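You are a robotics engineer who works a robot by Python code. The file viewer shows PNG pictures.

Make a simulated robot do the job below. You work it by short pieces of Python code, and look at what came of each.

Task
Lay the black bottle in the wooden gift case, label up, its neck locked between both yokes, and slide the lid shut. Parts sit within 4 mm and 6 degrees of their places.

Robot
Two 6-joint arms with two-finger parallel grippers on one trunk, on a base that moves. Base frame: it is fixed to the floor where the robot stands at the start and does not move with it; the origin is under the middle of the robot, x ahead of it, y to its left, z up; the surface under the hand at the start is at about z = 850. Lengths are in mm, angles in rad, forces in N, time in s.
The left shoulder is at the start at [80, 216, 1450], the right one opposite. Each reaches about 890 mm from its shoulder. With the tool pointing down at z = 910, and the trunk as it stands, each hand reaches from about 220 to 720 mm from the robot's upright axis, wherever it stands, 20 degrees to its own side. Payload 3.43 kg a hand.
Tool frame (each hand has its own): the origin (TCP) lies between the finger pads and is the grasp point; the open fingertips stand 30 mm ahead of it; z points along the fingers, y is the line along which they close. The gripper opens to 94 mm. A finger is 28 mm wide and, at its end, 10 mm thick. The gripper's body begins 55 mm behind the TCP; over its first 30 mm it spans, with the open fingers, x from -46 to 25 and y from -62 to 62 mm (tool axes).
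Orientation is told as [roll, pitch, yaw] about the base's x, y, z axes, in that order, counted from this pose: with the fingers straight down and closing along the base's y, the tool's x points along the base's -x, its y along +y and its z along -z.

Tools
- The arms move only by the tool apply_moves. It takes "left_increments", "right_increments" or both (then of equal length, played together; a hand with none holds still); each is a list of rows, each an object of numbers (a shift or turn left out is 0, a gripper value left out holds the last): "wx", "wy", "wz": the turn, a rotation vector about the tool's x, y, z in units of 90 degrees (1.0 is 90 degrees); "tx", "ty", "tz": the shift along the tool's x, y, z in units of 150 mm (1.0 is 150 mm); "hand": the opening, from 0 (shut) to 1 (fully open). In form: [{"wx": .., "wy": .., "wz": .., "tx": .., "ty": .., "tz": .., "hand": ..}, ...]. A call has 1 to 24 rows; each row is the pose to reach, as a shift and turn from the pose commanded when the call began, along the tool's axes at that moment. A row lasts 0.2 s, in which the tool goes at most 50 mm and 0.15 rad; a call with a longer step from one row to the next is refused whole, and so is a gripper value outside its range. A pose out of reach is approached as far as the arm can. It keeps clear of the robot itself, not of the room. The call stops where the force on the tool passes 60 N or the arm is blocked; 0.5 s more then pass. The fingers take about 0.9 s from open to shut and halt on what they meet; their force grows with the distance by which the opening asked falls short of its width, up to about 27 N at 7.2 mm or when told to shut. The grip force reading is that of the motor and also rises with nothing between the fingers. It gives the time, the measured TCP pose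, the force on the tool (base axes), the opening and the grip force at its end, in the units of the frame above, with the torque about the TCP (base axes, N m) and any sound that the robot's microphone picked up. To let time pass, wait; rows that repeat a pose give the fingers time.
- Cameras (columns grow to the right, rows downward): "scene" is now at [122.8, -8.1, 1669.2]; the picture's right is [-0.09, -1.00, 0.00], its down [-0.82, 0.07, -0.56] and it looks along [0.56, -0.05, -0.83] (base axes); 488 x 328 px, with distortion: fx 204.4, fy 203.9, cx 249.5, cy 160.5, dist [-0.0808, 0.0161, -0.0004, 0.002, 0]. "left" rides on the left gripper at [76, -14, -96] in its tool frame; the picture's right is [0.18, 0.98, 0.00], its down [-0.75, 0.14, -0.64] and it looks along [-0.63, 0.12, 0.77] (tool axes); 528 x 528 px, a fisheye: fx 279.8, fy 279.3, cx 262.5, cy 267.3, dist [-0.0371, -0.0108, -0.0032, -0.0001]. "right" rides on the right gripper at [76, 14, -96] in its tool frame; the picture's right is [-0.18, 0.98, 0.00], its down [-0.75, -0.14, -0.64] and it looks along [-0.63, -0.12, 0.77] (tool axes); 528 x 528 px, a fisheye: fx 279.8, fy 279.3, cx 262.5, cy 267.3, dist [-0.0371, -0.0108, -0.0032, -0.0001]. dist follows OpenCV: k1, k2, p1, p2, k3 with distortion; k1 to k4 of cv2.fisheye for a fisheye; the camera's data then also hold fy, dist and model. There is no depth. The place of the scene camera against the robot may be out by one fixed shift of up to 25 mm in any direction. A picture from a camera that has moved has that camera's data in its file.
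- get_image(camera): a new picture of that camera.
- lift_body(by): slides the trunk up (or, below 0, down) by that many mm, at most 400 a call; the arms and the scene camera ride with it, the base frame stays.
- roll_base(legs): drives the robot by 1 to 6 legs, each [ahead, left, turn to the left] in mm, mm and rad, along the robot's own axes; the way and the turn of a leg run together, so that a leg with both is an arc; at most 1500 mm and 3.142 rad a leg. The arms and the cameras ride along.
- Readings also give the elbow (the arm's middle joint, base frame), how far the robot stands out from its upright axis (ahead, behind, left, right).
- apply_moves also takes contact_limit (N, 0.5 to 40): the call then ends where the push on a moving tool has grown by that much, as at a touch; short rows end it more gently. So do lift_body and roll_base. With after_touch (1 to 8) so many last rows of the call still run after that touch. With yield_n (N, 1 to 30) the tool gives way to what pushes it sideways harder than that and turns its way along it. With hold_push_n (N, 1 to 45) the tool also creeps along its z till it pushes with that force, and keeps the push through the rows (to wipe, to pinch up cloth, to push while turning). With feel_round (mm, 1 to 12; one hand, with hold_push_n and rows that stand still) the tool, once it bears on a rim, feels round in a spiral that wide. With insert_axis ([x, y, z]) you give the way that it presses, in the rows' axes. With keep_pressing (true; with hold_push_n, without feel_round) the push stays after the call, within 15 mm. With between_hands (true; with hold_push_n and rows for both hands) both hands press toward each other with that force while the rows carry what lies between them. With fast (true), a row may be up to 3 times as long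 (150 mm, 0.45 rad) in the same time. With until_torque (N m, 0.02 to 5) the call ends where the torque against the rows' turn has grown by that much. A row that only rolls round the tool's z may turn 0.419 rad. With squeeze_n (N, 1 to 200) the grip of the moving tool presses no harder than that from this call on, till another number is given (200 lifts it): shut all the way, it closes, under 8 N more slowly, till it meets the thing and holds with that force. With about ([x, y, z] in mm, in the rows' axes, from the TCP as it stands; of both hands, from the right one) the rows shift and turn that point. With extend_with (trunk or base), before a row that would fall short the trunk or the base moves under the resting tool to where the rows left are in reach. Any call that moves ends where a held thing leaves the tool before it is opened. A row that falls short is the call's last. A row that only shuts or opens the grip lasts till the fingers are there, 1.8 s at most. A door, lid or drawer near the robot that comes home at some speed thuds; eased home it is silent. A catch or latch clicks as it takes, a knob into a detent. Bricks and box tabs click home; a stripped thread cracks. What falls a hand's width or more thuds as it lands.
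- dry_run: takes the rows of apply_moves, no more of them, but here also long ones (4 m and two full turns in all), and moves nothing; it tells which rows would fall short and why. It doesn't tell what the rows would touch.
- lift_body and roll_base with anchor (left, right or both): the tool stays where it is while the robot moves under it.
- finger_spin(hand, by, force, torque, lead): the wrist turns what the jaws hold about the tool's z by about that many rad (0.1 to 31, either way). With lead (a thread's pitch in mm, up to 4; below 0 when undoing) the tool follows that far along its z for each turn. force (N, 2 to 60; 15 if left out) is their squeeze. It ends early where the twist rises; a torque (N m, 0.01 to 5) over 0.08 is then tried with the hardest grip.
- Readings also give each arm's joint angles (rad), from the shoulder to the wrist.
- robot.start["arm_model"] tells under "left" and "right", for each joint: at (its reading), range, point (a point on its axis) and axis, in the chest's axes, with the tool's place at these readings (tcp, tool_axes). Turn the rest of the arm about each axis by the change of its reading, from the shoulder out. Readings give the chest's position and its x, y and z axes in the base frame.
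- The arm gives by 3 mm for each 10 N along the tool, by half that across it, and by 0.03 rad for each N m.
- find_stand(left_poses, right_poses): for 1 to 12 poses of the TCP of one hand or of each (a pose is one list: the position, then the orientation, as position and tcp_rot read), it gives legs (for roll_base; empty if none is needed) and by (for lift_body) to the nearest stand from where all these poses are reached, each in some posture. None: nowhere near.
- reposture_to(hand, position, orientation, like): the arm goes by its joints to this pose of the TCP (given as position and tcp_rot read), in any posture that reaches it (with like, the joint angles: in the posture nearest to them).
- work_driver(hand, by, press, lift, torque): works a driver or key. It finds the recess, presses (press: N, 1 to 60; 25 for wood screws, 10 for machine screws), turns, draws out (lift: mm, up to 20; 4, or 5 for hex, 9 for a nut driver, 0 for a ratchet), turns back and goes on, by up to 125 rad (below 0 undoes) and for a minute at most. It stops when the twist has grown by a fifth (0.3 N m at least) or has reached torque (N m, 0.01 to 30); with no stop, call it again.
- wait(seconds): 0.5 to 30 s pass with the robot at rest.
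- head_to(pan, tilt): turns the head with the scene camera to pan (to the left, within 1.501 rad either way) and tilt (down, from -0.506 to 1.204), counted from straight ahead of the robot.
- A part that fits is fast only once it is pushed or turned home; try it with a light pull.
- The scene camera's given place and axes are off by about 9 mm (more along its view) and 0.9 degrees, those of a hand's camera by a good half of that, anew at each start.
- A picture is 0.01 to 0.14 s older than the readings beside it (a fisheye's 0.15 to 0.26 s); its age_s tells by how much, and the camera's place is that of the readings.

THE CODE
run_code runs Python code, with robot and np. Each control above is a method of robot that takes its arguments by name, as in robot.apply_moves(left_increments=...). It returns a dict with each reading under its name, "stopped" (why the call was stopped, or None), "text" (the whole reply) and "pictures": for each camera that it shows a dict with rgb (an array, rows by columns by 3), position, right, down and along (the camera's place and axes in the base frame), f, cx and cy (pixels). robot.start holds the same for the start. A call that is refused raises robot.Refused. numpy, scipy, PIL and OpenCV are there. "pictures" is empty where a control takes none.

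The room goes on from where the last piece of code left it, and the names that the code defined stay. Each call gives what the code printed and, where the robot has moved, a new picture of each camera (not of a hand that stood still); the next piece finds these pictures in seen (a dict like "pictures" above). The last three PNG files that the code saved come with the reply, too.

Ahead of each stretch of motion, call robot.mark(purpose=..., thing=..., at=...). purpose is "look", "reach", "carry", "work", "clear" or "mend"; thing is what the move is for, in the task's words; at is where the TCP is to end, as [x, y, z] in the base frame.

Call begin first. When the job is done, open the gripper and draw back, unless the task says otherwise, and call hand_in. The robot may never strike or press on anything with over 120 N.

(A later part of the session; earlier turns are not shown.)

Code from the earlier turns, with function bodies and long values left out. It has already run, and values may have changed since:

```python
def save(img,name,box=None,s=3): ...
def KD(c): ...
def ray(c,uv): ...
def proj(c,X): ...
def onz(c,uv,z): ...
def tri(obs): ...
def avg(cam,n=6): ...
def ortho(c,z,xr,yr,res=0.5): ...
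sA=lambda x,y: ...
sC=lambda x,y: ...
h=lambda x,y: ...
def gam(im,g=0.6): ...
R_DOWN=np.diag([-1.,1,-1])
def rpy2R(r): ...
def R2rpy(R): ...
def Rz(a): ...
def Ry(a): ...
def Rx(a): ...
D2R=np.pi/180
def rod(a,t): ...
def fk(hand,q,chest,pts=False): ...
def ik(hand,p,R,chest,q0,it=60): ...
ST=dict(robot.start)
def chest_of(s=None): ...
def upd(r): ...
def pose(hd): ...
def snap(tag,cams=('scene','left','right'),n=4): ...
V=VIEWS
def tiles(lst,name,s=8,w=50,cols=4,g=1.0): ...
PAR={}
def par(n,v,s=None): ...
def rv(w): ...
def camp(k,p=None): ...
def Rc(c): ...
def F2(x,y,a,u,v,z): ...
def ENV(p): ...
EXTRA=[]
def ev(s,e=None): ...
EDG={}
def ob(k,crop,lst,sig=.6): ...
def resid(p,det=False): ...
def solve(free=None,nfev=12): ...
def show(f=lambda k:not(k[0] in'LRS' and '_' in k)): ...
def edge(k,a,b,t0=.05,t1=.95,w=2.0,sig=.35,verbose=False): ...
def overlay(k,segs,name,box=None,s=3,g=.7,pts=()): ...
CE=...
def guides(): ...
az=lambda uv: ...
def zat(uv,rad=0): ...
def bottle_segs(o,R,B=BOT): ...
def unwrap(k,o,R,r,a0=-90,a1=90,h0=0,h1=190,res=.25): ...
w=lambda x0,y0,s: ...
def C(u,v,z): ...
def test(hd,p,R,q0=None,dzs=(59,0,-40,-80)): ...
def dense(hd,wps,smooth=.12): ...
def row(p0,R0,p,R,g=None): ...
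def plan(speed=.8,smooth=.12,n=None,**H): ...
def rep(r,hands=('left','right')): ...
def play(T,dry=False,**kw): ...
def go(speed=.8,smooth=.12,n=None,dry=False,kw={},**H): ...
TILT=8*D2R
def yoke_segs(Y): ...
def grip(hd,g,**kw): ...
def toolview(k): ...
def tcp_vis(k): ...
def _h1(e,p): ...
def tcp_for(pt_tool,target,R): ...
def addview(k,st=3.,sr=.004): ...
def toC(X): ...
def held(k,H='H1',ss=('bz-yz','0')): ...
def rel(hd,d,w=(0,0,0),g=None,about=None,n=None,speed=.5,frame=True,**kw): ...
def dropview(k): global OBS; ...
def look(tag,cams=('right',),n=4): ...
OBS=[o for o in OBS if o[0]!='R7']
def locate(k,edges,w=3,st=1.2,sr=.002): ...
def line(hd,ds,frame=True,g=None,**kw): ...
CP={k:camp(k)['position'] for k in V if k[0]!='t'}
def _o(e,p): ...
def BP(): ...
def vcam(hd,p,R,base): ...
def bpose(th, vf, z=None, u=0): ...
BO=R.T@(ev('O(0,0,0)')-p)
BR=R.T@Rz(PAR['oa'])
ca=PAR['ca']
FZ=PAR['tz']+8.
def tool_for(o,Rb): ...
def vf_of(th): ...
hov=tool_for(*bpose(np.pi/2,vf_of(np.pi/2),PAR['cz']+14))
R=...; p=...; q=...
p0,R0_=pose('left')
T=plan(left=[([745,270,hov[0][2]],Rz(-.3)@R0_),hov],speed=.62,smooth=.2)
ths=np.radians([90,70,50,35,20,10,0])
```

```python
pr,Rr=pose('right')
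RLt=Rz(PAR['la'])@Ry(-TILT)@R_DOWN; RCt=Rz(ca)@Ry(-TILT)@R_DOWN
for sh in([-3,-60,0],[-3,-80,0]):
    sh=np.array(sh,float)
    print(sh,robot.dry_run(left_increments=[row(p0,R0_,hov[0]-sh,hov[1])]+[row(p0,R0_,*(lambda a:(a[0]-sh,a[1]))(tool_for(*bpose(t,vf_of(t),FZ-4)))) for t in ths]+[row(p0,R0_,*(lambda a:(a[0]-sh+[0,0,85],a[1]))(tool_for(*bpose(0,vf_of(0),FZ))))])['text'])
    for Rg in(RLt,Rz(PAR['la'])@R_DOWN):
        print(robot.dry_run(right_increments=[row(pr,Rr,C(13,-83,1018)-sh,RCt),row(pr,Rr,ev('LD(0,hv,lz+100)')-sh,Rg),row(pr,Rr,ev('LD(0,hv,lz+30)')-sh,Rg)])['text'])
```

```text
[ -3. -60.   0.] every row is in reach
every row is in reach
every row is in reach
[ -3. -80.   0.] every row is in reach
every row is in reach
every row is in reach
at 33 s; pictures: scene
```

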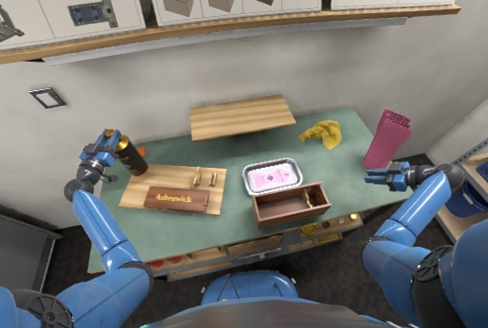

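```python
hd_=np.arctan2(ST['chest axes'][0][1],ST['chest axes'][0][0]); lg=Rz(-hd_)@np.array([-3,-72,0.])
r=upd(robot.roll_base(legs=[[float(lg[0]),float(lg[1]),0]])); rep(r); print(ST['chest position'])
p0,R0_=pose('left')
T=plan(left=[([755,215,hov[0][2]],Rz(-.3)@R0_),hov],speed=.62,smooth=.2)
if not r['stopped']: r=play(T)
look(13,('left','right','scene')); print(ST['left_mean force'],ST['left_torque'])
def bsegs(hd='left'):
    p,R=pose(hd); return bottle_segs(p+R@BO,R@BR,BP())
overlay(toolview('L13'),bottle_segs(BO,BR,BP()),'a.png',(100,0,450,350),2.5)
overlay('R13',list(CE.values())+bsegs(),'b.png',(340,120,528,400),4)
overlay('S13',list(CE.values())+bsegs(),'c.png',(200,130,330,240),9)
```

```text
t 34.9 stopped: None | chest z 1450.5
  left [786.5, 323.7, 1138.8] [0.495, -1.569, -0.584] F [-1.2, -0.2, -5.9] T [-0.03, 0.09, 0.0] gap 31.5 gf 27.0
  right [686.0, -619.1, 1026.9] [0.002, -0.792, 0.942] F [0.1, -1.0, 0.3] T [0.03, 0.01, 0.0] gap 23.4 gf 0.1
[211.9, -169.4, 1450.5]
t 39.2 stopped: None | chest z 1449.2
  left [614.0, -142.9, 1198.9] [-1.155, -1.571, -0.21] F [-0.1, -0.2, -6.8] T [0.08, 0.03, 0.0] gap 31.5 gf 27.6
  >> left joints allow a turn about the tool's z of: [1.92, -4.014]
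  err left [-0.063  3.826 -0.808] [-0.    -0.001  0.004]
[0.13, -0.08, -5.93] [0.08, 0.0, 0.02]
at 40 s; pictures: scene, right, left, a.png, b.png, c.png
```

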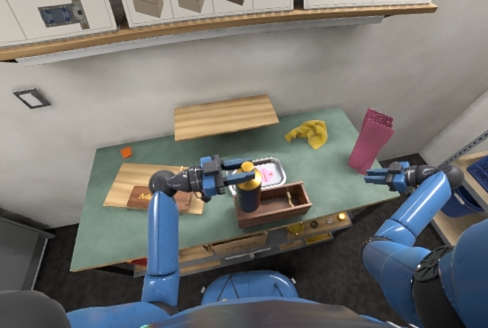

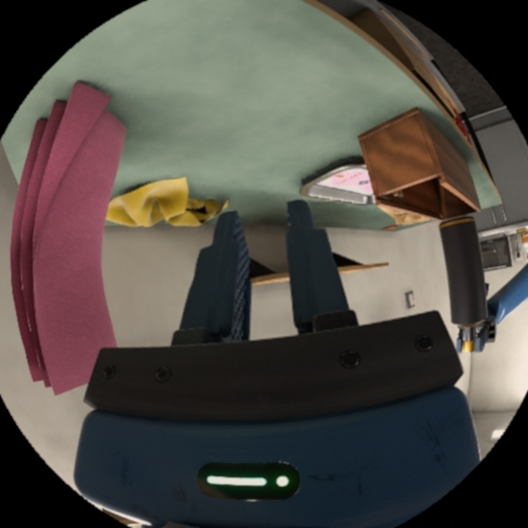

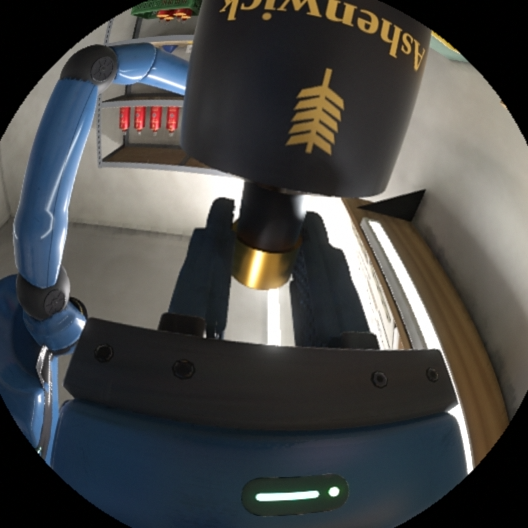

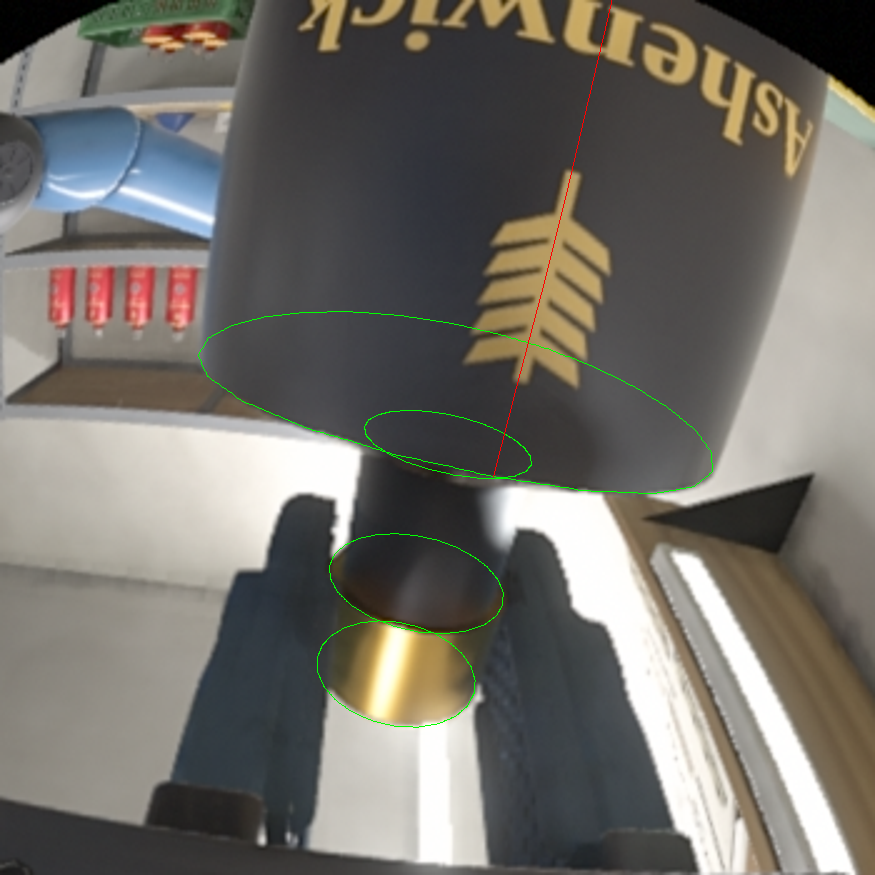

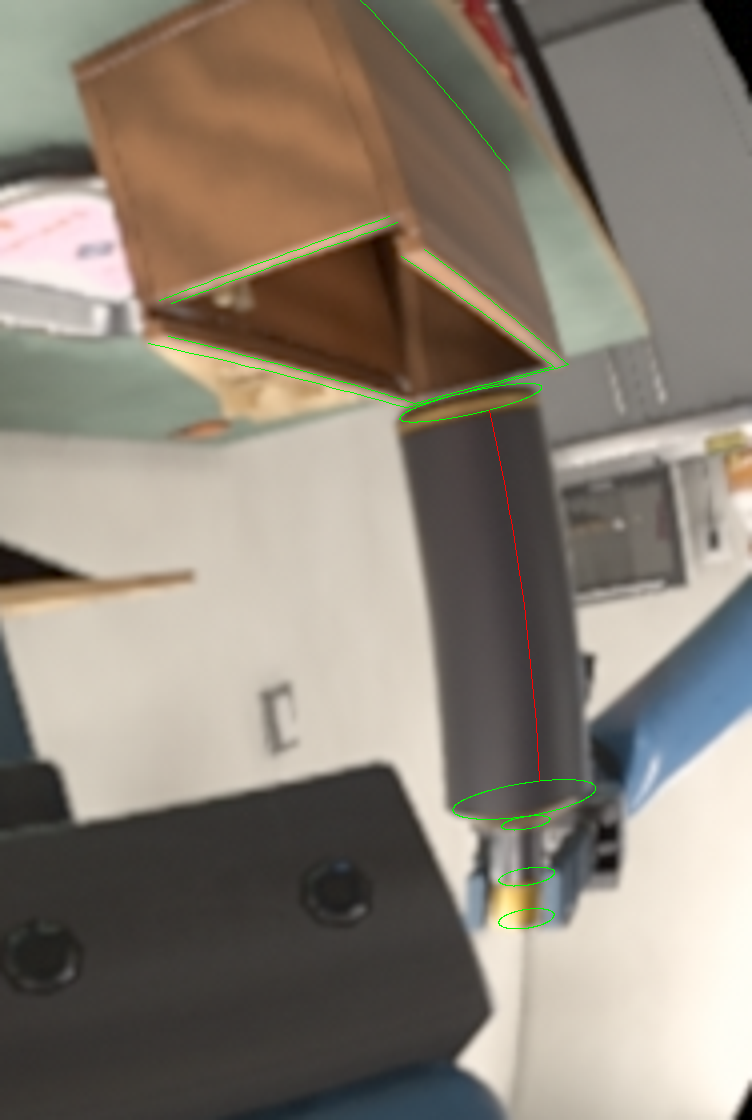

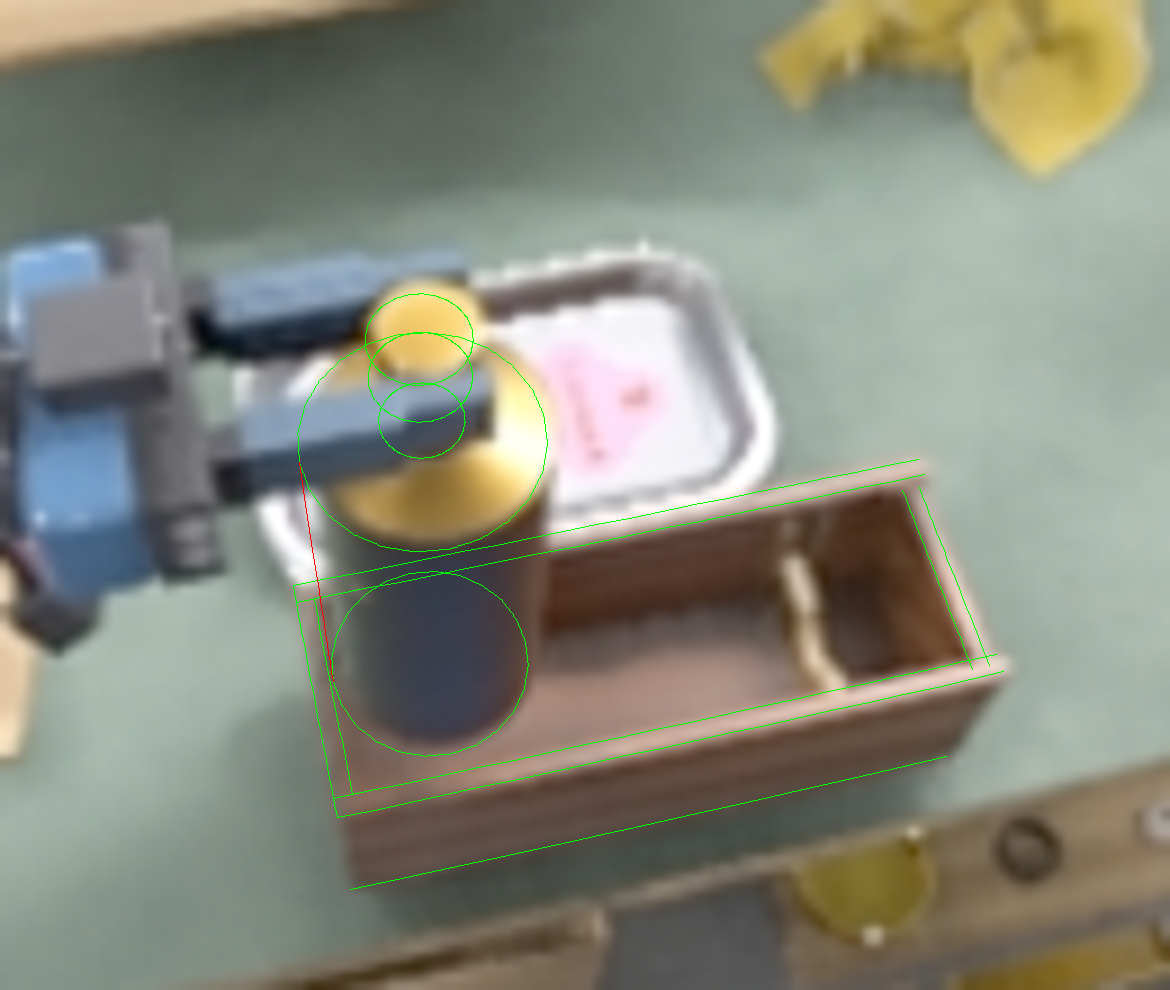

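```python
E11=[('no',.03,.95),('ni',.1,.9),('fi',.05,.9),('ro',.1,.9),('ri',.1,.85),(('C(-cW,-cL,tz)','C(cW,-cL,tz)'),.1,.9),(('C(cW,-cL,tz)','C(cW,-cL,cz)'),.05,.8),(('C(-cW,cL,tz)','C(-cW,cL,cz)'),.2,.9)]
locate('R13',E11,w=1.8,st=2,sr=.003)
ES=[('no',.1,.97),('fi',.45,.95),('nb',.05,.95),('ri',.1,.9),('ni',.5,.95)]
ob('S13',(200,130,9),[('C(-cW,cL,cz)',338,818),('C(cW,cL,cz)',293,583),('C(-cW,-cL,cz)',1012,672),('C(cW,-cL,cz)',927,456),('C(-cW,cL,tz)',350,890)],.5)
locate('S13',ES,w=1.2,st=2,sr=.002)
CP.update({k:camp(k)['position'] for k in V if k[0]!='t'})
p,R=pose('left'); o=toC(p+R@BO); print('by readings',o,toC(p+R@(BO+BR@[0,0,246])))
par('qu',o[0],6); par('qv',o[1],6); par('qz',o[2],1.5); par('qth',np.pi/2,.008); par('ql',0,.008); par('qr',0,.05)
def Qpose(p):
    th=p['qth']; a=np.array([0,-np.cos(th),np.sin(th)]); n=np.array([0,np.sin(th),np.cos(th)])
    return F2(p['cx'],p['cy'],p['ca'],p['qu'],p['qv'],p['qz']),Rz(p['ca'])@np.c_[n,np.cross(a,n),a]@Rx(p['ql'])@Rz(p['qr'])
def _q(e,p):
    o,R=Qpose(p); e['Q']=lambda a,r,hh:o+R@[r*np.cos(a),r*np.sin(a),hh]
    def QS(k,s,r,hh):
        d=R.T@(CP[k]-o); return e['Q'](np.arctan2(d[1],d[0])+s*np.arccos(min(1,r/np.hypot(d[0],d[1]))),r,hh)
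    e['QS']=QS
EXTRA.append(_q)
def dropq():
    global OBS
    OBS=[o for o in OBS if not o[1].startswith('Q')]
    for e in [e for e in EDG if e[1].startswith('Q')]: del EDG[e]
for s in(1,-1): edge('R13',f"QS('R13',{s},oR,10)",f"QS('R13',{s},oR,180)",w=2.8,verbose=True)
ob('S13',(200,130,9),[('Q(0,0,oht)',426,326),("QS('S13',0,oR,0)",432,744),("QS('S13',0,oR,ohb)",428,543)],.6)
solve(lambda n:n[0]=='q'); show(lambda n:n[0]=='q'); print([(k,ex,np.round(d,1)) for k,ex,d in resid(PAR,True) if ex[0]=='Q'])
print(toC(ev('Q(0,0,246)')))
sg=list(CE.values())+bottle_segs(*Qpose(PAR),BP())
overlay('R13',sg,'b.png',(360,150,510,360),6); overlay('S13',sg,'c.png',(215,150,320,235),11)
```

```text
cost 172.22473261590682 n 5539
cost 172.37572617639483 n 5542
R13_t0=-0.6(0.8)  R13_r0=0.0011(0.0019)  R13_t1=-0.3(0.9)  R13_r1=-0.0020(0.0022)  R13_t2=-0.2(0.8)  R13_r2=0.0009(0.0017)
[[-0.3, 0.12], [0.32, 0.09], [-0.21, 0.09], [0.63, 0.04], [-0.59, 0.16], [-0.08, 0.11], [0.12, 0.12], [-0.02, 0.06]]
cost 176.12918443206362 n 5720
no edge S13 C(-cwi,-cL,cz) C(-cwi,cL,cz)
cost 176.84587635244804 n 5691
S13_t0=0.7(1.3)  S13_r0=0.0005(0.0016)  S13_t1=0.6(1.3)  S13_r1=0.0002(0.0016)  S13_t2=-1.6(1.6)  S13_r2=0.0007(0.0018)
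[[0.22, -0.04], [0.28, 0.22], [-0.45, -0.03], [-0.51, 0.27], [0.34, -0.04], [-0.18, 0.1], [0.05, 0.37], [0.05, 0.25], [0.01, 0.04]]
by readings [  0.277  90.259 965.992] [   0.187   90.301 1211.992]
R13 QS('R13',1,oR,10) QS('R13',1,oR,180) 80 / 80 0.93 0.09
R13 QS('R13',-1,oR,10) QS('R13',-1,oR,180) 66 / 80 1.49 0.55
cost 185.84512615117168 n 5843
qu=3.5(0.6)  qv=90.8(1.2)  qz=966.8(1.3)  qth=1.5672(0.0056)  ql=-0.0050(0.0046)  qr=0.0000(0.0500)
[('S13', 'Q(0,0,oht)', array([-0.4,  0.4])), ('S13', "QS('S13',0,oR,0)", array([-0. ,  0.4])), ('S13', "QS('S13',0,oR,ohb)", array([-0.1,  0. ])), ('R13', "QS('R13',1,oR,10)-QS('R13',1,oR,180)", array([-0.3,  0.2])), ('R13', "QS('R13',-1,oR,10)-QS('R13',-1,oR,180)", array([0.3, 0.6]))]
[   2.274   89.887 1212.769]
at 40 s; pictures: b.png, c.png
```

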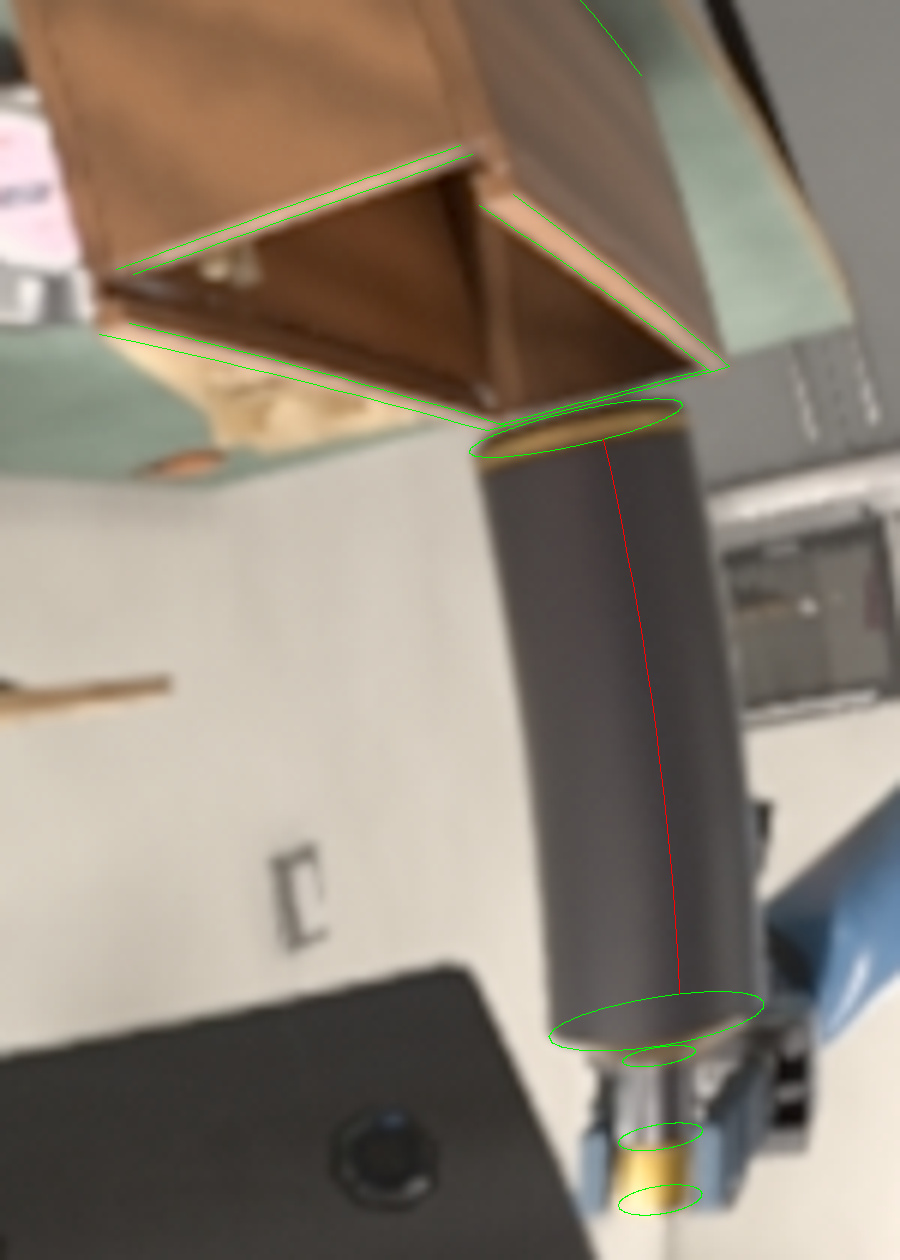

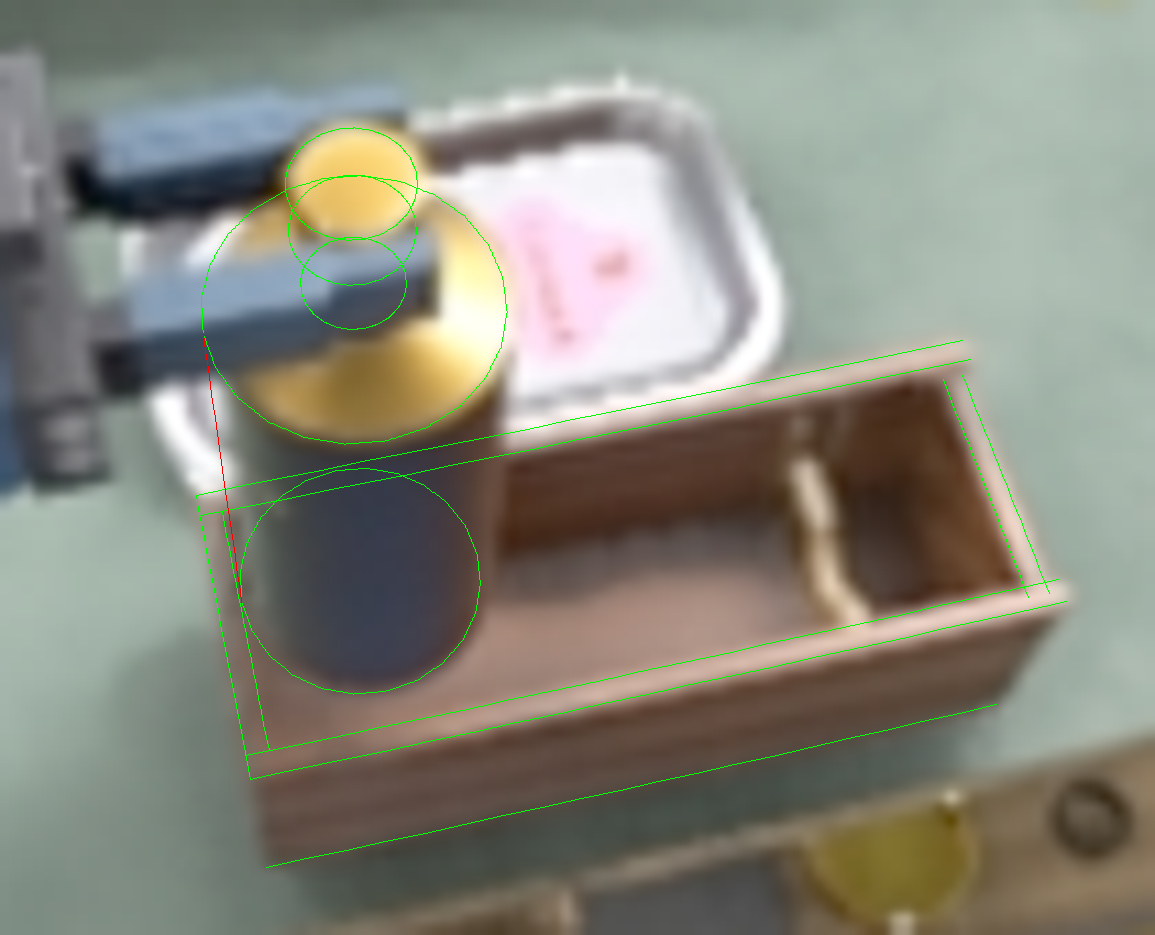

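```python
r=line('left',[[-1.8,-2.5,-3],[-2.9,-4,-7]]+[[-2.9,-4,-z] for z in(12,16,30,60,90,102,105,108,111,114)],contact_limit=2.5)
look(14,('left','right','scene')); print(ST['left_mean force'],ST['left_torque'])
p,R=pose('left'); print('by readings',toC(p+R@BO),toC(p+R@(BO+BR@[0,0,246])))
overlay('R14',list(CE.values())+bsegs(),'b.png',(360,120,510,330),6)
overlay('S14',list(CE.values())+bsegs(),'c.png',(215,150,320,235),11)
```

```text
t 45.3 stopped: stopped in row 12 (left hand): the force on the tool changed by as much as was asked; the commanded pose now lies on the row's line, as far along as the tool got | chest z 1449.2
  left [612.1, -149.2, 1089.4] [1.945, -1.571, 2.973] F [0.9, -0.5, -3.2] T [0.05, -0.07, 0.03] gap 31.5 gf 26.9
  >> left joints allow a turn about the tool's z of: [1.571, -4.363]
  >> stopped in row 12 (left hand): the force on the tool changed by as much as was asked; the commanded pose now lies on the row's line, as far along as the tool got
  err left [ 0.597 -1.281  4.7  ] [-0.  0.  0.]
[0.58, 0.04, -3.19] [0.06, -0.01, 0.01]
by readings [ -1.878  84.729 856.7  ] [  -2.423   84.932 1102.7  ]
at 46 s; pictures: scene, left, b.png, c.png
```

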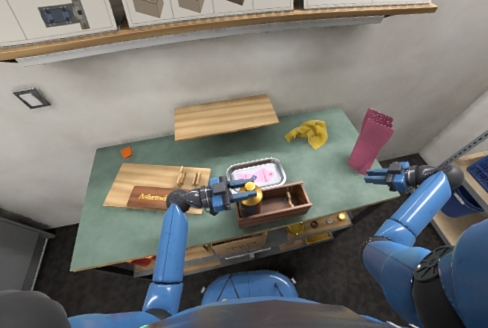

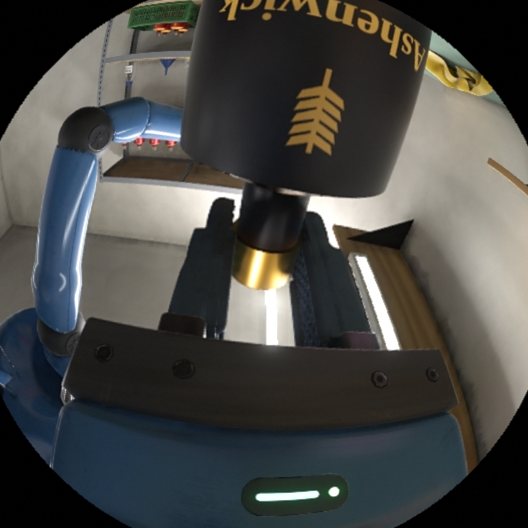

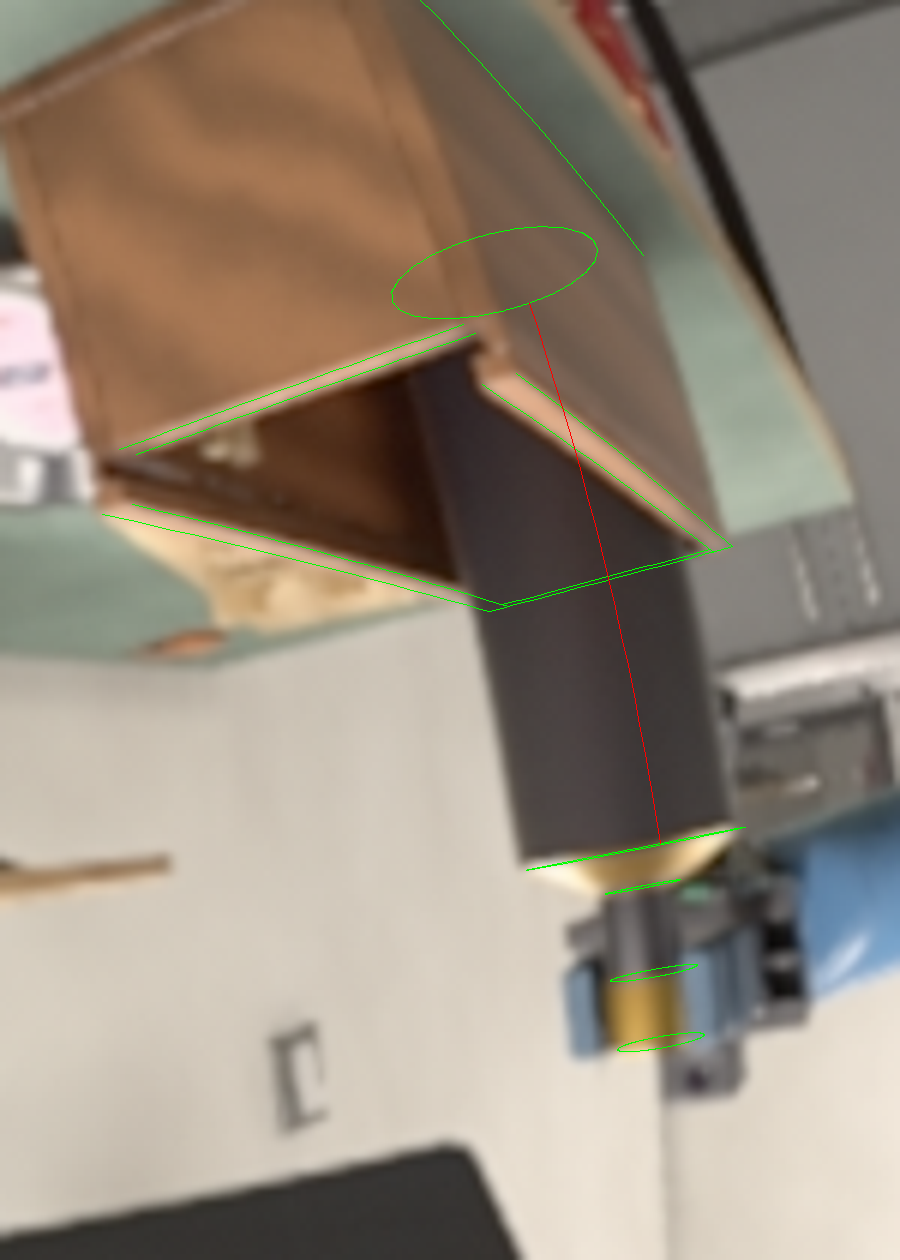

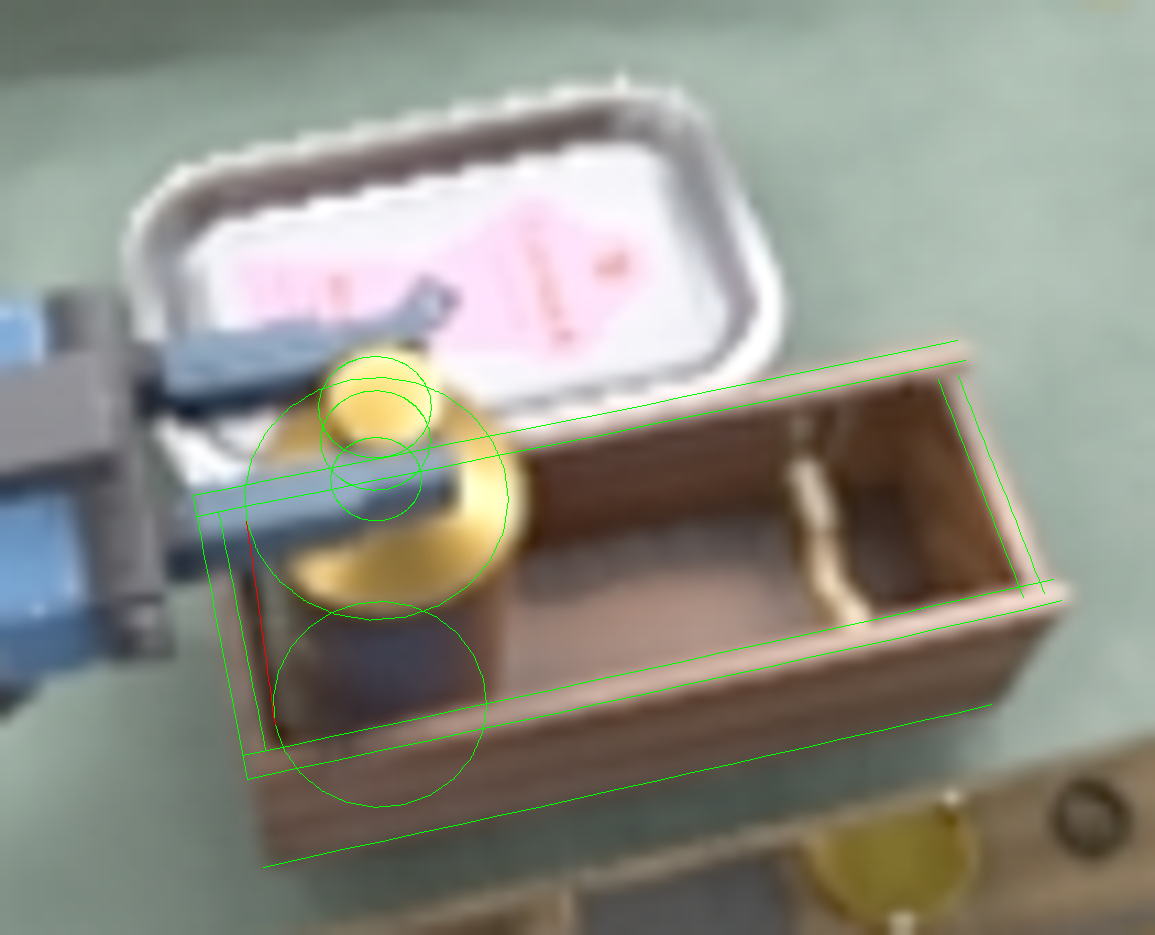

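```python
p,R=pose('left'); o=toC(p+R@BO); v0=o[1]-PAR['oR']; z0=o[2]; u0=-2.2
def vf2(th,end=125.):
    d=np.degrees(th); full=end-2*PAR['oR']*np.sin(th); s=np.clip((52-d)/(52-21),0,1); s=s*s*(3-2*s); return v0+(full-v0)*s
n=24; v=np.array([min(1,(i+1)/3,(n-i)/6) for i in range(n)]); ths=np.radians(90-68*np.cumsum(v)/v.sum())
T={'left':[(*tool_for(*bpose(t,vf2(t),z0+2*min(1,(np.pi/2-t)/.8),u0)),0) for t in ths]}
print(T['left'][0][0]-p)
r=play(T)
look(15,('left','right','scene')); print(ST['left_mean force'],ST['left_torque'])
p,R=pose('left'); print('by readings',toC(p+R@BO),toC(p+R@(BO+BR@[0,0,246])))
overlay('L15',list(CE.values())+bsegs()+guides(),'a.png',(60,0,480,370),2.8)
overlay('R15',list(CE.values())+bsegs(),'b.png',(340,100,510,310),5)
overlay('S15',list(CE.values())+bsegs(),'c.png',(215,150,335,235),10)
```

```text
[ 1.218 -4.54   1.032]
t 50.9 stopped: None | chest z 1449.2
  left [653.1, -344.7, 997.9] [-0.012, -0.383, -1.36] F [0.0, -0.9, -0.6] T [0.03, 0.04, 0.03] gap 31.5 gf 27.4
  >> left joints allow a turn about the tool's z of: [2.269, -3.491]
  err left [-0.941 -1.048  3.167] [ 0.     0.003 -0.002]
[0.08, -1.0, -1.55] [0.04, 0.05, 0.05]
by readings [ -2.956 109.234 898.284] [  -3.403 -118.726  990.749]
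at 51 s; pictures: scene, left, a.png, b.png, c.png
```

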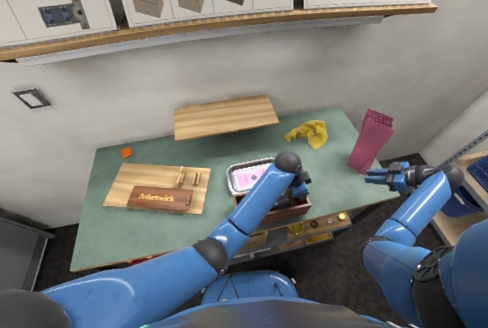

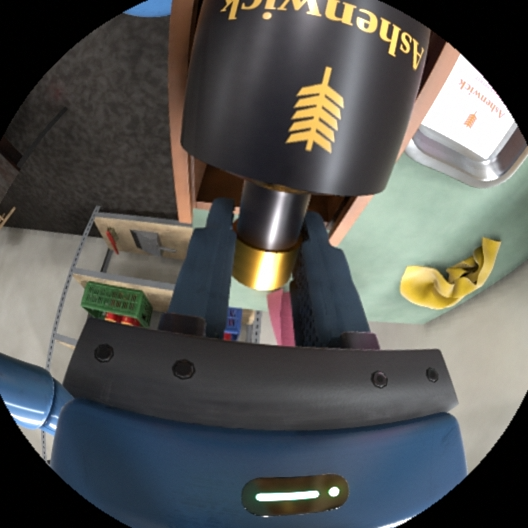

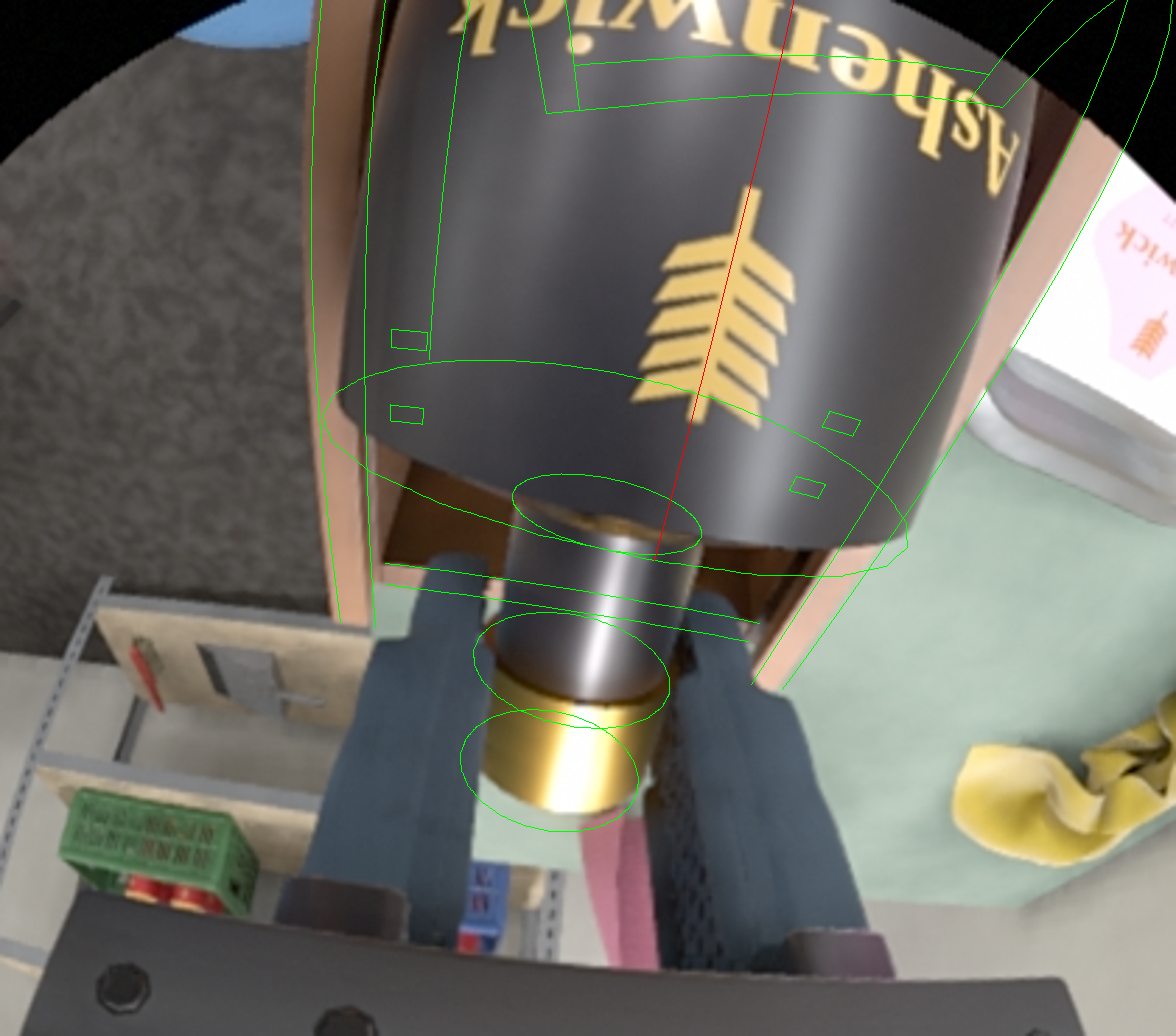

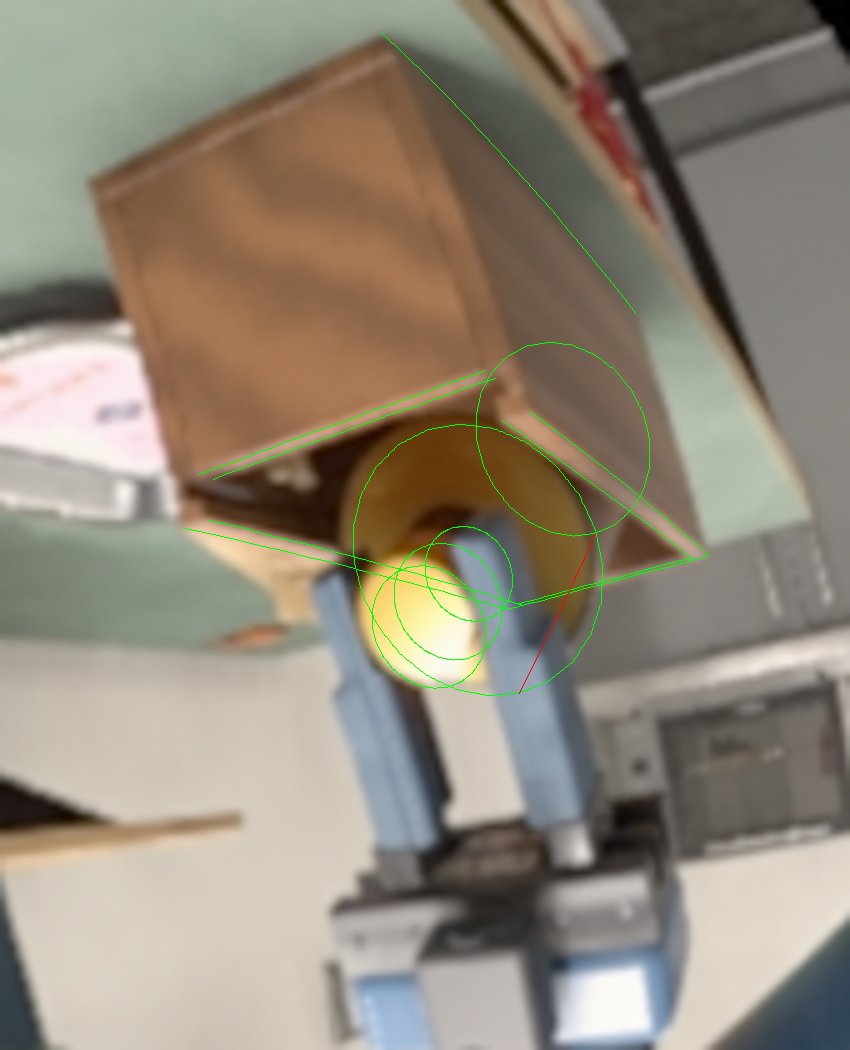

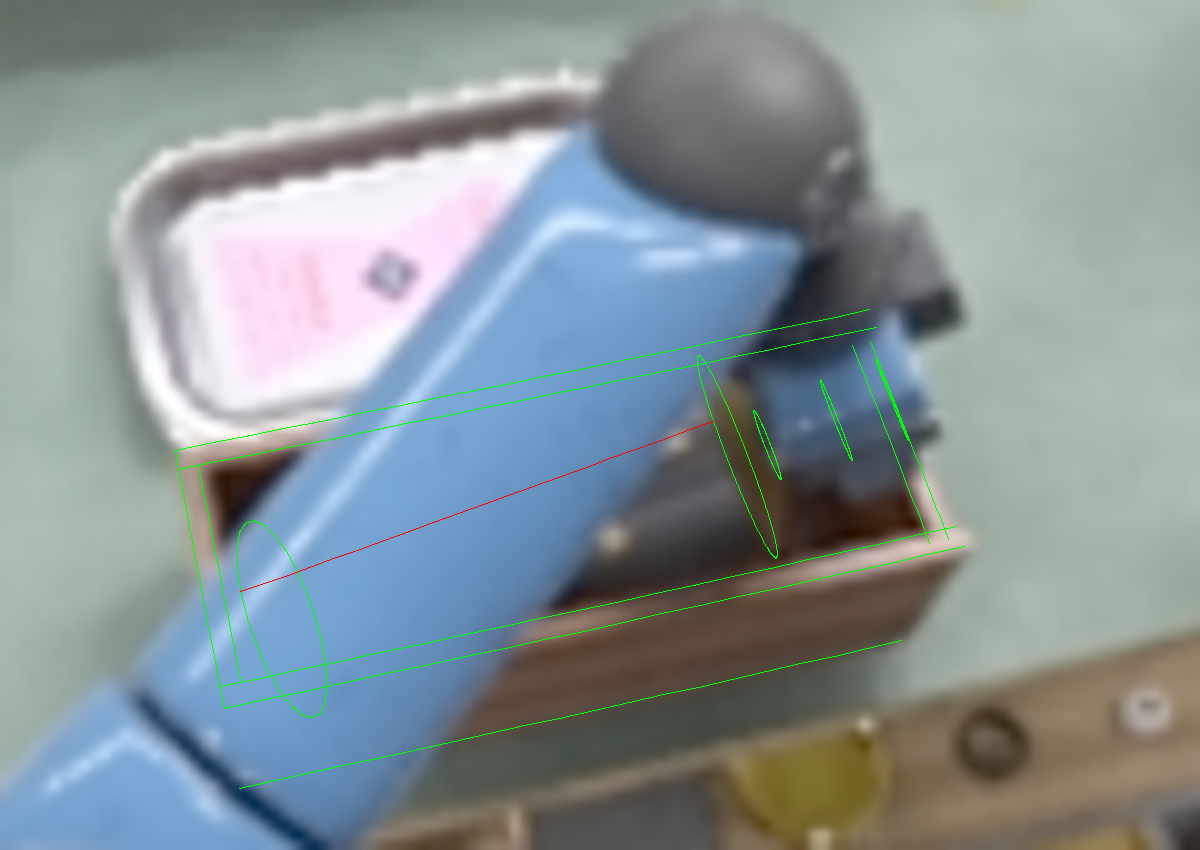

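```python
dropq(); addview('L15',2,.003)
ob('L15',(60,0,2.8),[('C(-cW,-cL,cz)',333,625),('C(-cwi,-cL,cz)',369,630),('C(cwi,-cL,cz)',753,684),('C(cW,-cL,cz)',780,690)],1)
solve(lambda n:n.startswith('L15_'))
locate('L15',[('no',.02,.5),('ni',.02,.14),('fo',.02,.14),('fi',.02,.14),('fi',.42,.53),('fo',.33,.5),('ri',.02,.1)],w=2,st=2,sr=.003)
toolview('L15'); CP.update({k:camp(k)['position'] for k in V})
par('jx',0,2); par('jy',0,1); par('jz',0,2); par('jp',0,.05); par('jr',0,.05); par('jl',0,.01)
def Jpose(p):
    piv=BO+BR@[0,0,234]; R=BR@Ry(p['jp'])@Rx(p['jl'])@Rz(p['jr']); return piv+[p['jx'],p['jy'],p['jz']]-R@[0,0,234],R
def _j(e,p):
    o,R=Jpose(p); e['J']=lambda a,r,hh:o+R@[r*np.cos(a),r*np.sin(a),hh]
    def JS(k,s,r,hh):
        d=R.T@(CP[k]-o); return e['J'](np.arctan2(d[1],d[0])+s*np.arccos(min(1,r/np.hypot(d[0],d[1]))),r,hh)
    e['JS']=JS
EXTRA.append(_j)
ob('tL15',(60,0,2.8),[('J(0,oR,oh1)',752,187),('J(0,oR,oh2)',695,423),("JS('tL15',0,orc,ohn)",583,706),("JS('tL15',0,orc,oht)",558,813)],.6)
for s in(1,-1): edge('tL15',f"JS('tL15',{s},oR,165)",f"JS('tL15',{s},oR,ohb-3)",w=2.5,verbose=True)
solve(lambda n:n[0]=='j'); show(lambda n:n[0]=='j')
def breport(k):
    p,R=tcp_vis(k); o,Rb=Jpose(PAR); o=p+R@o; Rb=R@Rb; r_=PAR['oR']
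    print('tcp',toC(p),'reading',toC(V[k]['tcp'][0]),'axes',(Rz(-PAR['ca'])@Rb).T)
    print('foot low',toC(o+Rb@[-r_,0,0]),'foot top',toC(o+Rb@[r_,0,0]),'cap low',toC(o+Rb@[-15.6,0,246]),'neck',toC(o+Rb@[0,0,211]),'tip corner',toC(p+R@[-14,0,30])); return o,Rb
o,Rb=breport('L15'); print(PAR['cL']-PAR['ct'],PAR['ez'],PAR['gv'])
overlay('L15',list(CE.values())+bottle_segs(o,Rb,BP())+guides(),'a.png',(150,130,400,310),4.6)
overlay('R15',list(CE.values())+bottle_segs(o,Rb,BP()),'b.png',(360,160,490,260),8)
```

```text
cost 180.5213377682627 n 5699
cost 186.32457056547008 n 5944
cost 186.38276474965605 n 5949
L15_t0=0.7(0.3)  L15_r0=0.0007(0.0024)  L15_t1=-0.7(0.6)  L15_r1=-0.0022(0.0027)  L15_t2=-0.8(0.2)  L15_r2=0.0034(0.0014)
[[0.29, -0.71], [-0.17, -0.92], [-2.09, 0.3], [-0.44, 0.14], [0.07, 0.15], [-0.15, 0.19], [-0.33, 0.19], [0.29, 0.09], [-0.01, 0.14]]
tL15 JS('tL15',1,oR,165) JS('tL15',1,oR,ohb-3) 44 / 44 -1.26 0.35
tL15 JS('tL15',-1,oR,165) JS('tL15',-1,oR,ohb-3) 44 / 44 -0.13 0.1
cost 199.5430792299715 n 6045
jx=-0.0(0.1)  jy=1.6(0.2)  jz=0.0(0.2)  jp=0.0072(0.0037)  jr=0.0006(0.0033)  jl=0.0208(0.0036)
tcp [  -0.987 -101.479  994.407] reading [  -2.768 -101.404  998.1  ] axes [[ 0.002  0.383  0.924]
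 [-1.    -0.019  0.01 ]
 [ 0.022 -0.924  0.383]]
foot low [ -5.119  93.335 856.576] foot top [ -4.996 123.475 929.318] cap low [   0.262 -124.781  972.67 ] neck [ -0.474 -86.482 973.688] tip corner [  -1.303 -125.727  971.87 ]
130.59274033249102 940.8355919892093 -83.62449704695891
at 51 s; pictures: a.png, b.png
```

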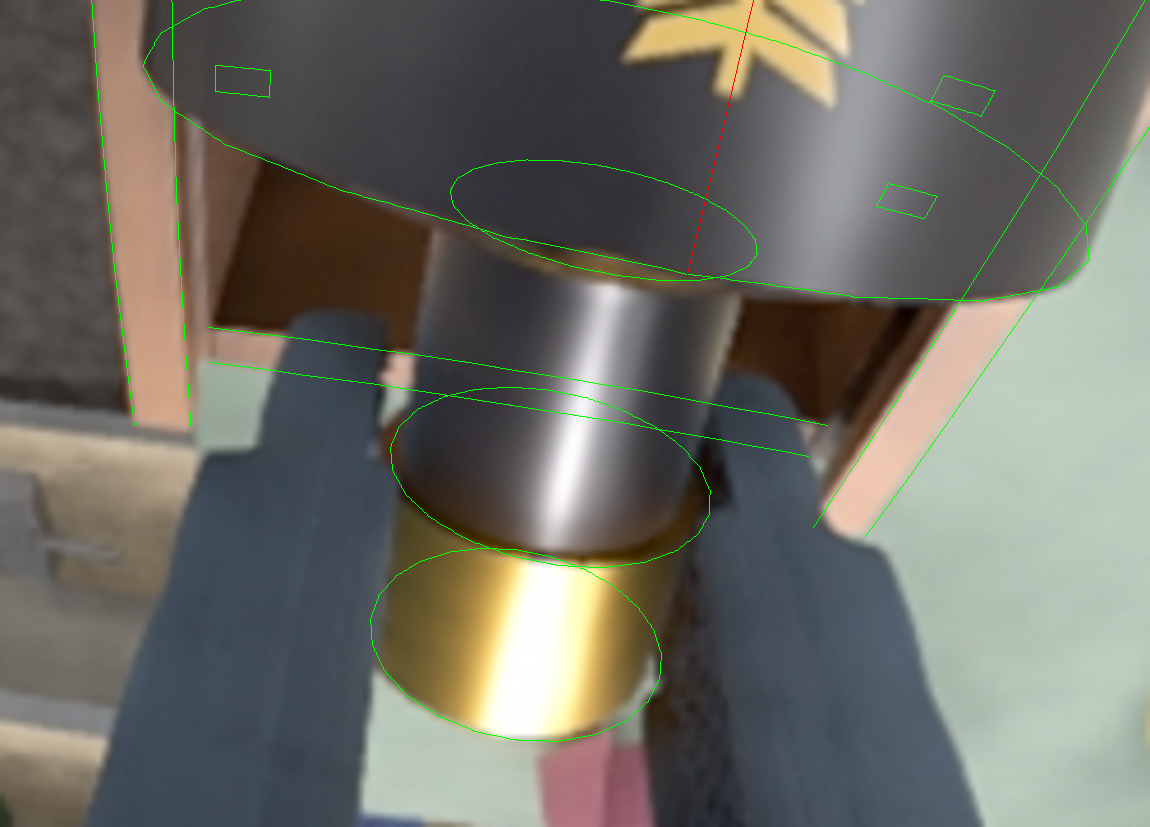

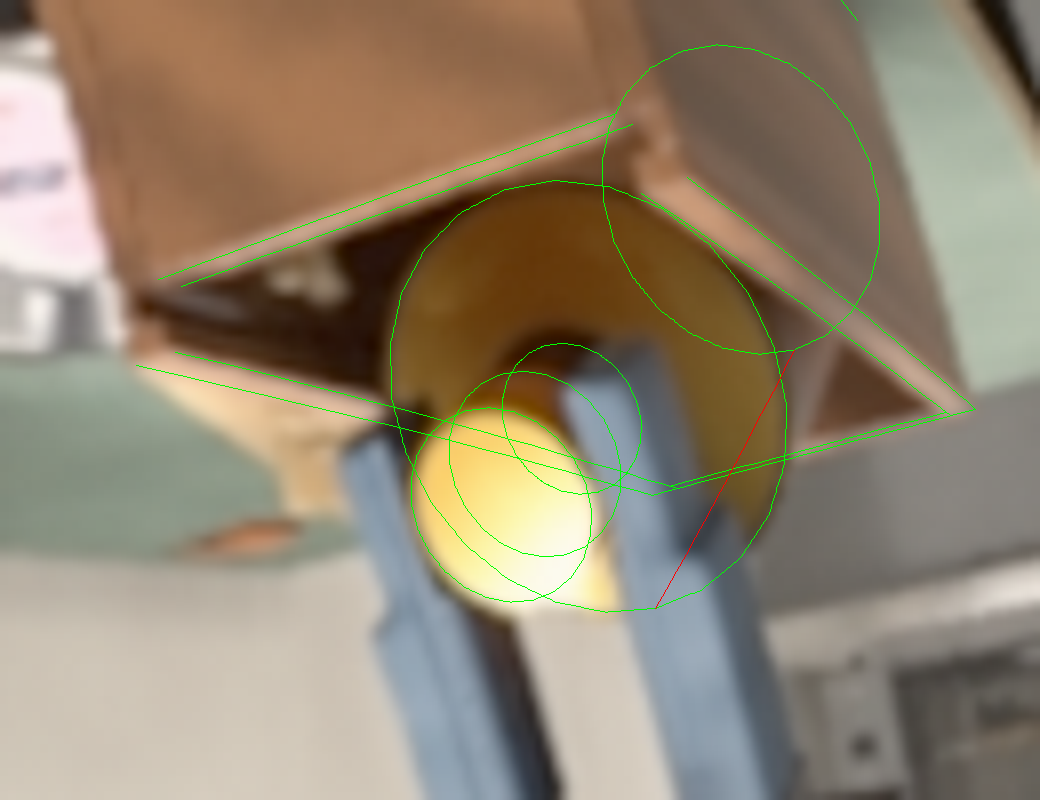

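```python
pv,Rv=tcp_vis('L15'); pm,Rm=pose('left')
def asread(p,R): return pm+Rm@Rv.T@(p-pv),Rm@Rv.T@R
ths=np.radians([21.3,20,18.5,17,15.5,14,12,10,8,6,4,2.5,1.2,.5,0])
T={'left':[(*asread(*tool_for(*bpose(t,(125.3 if i==0 else 126.6)-2*PAR['oR']*np.sin(t),857.0+1.5*t/ths[0],-.2))),0) for i,t in enumerate(ths)]}
print([toC(a[0])-toC(pm) for a in T['left'][:3]])
r=play(T,contact_limit=5)
look(16,('left','right','scene')); print(ST['left_mean force'],ST['left_torque'])
p,R=pose('left'); print('by readings',toC(p+R@BO),toC(p+R@(BO+BR@[0,0,246])))
overlay('L16',list(CE.values())+guides(),'a.png',(0,0,528,400),2.4)
```

```text
[array([ 1.336,  0.5  , -2.281]), array([ 1.331,  0.493, -6.891]), array([  1.32 ,  -0.871, -12.294])]
t 55.5 stopped: None | chest z 1450.2
  left [655.4, -347.9, 913.0] [-0.005, -0.002, -1.361] F [0.2, 0.0, -0.6] T [-0.01, 0.01, 0.02] gap 31.5 gf 26.9
  >> left joints allow a turn about the tool's z of: [2.443, -3.491]
  err left [ 0.136  0.951 -0.385] [-0.002 -0.006  0.001]
[-0.66, 1.27, -0.17] [-0.02, 0.0, 0.02]
by readings [ -1.26  127.566 899.129] [  -1.734 -118.433  899.703]
at 56 s; pictures: scene, left, a.png
```

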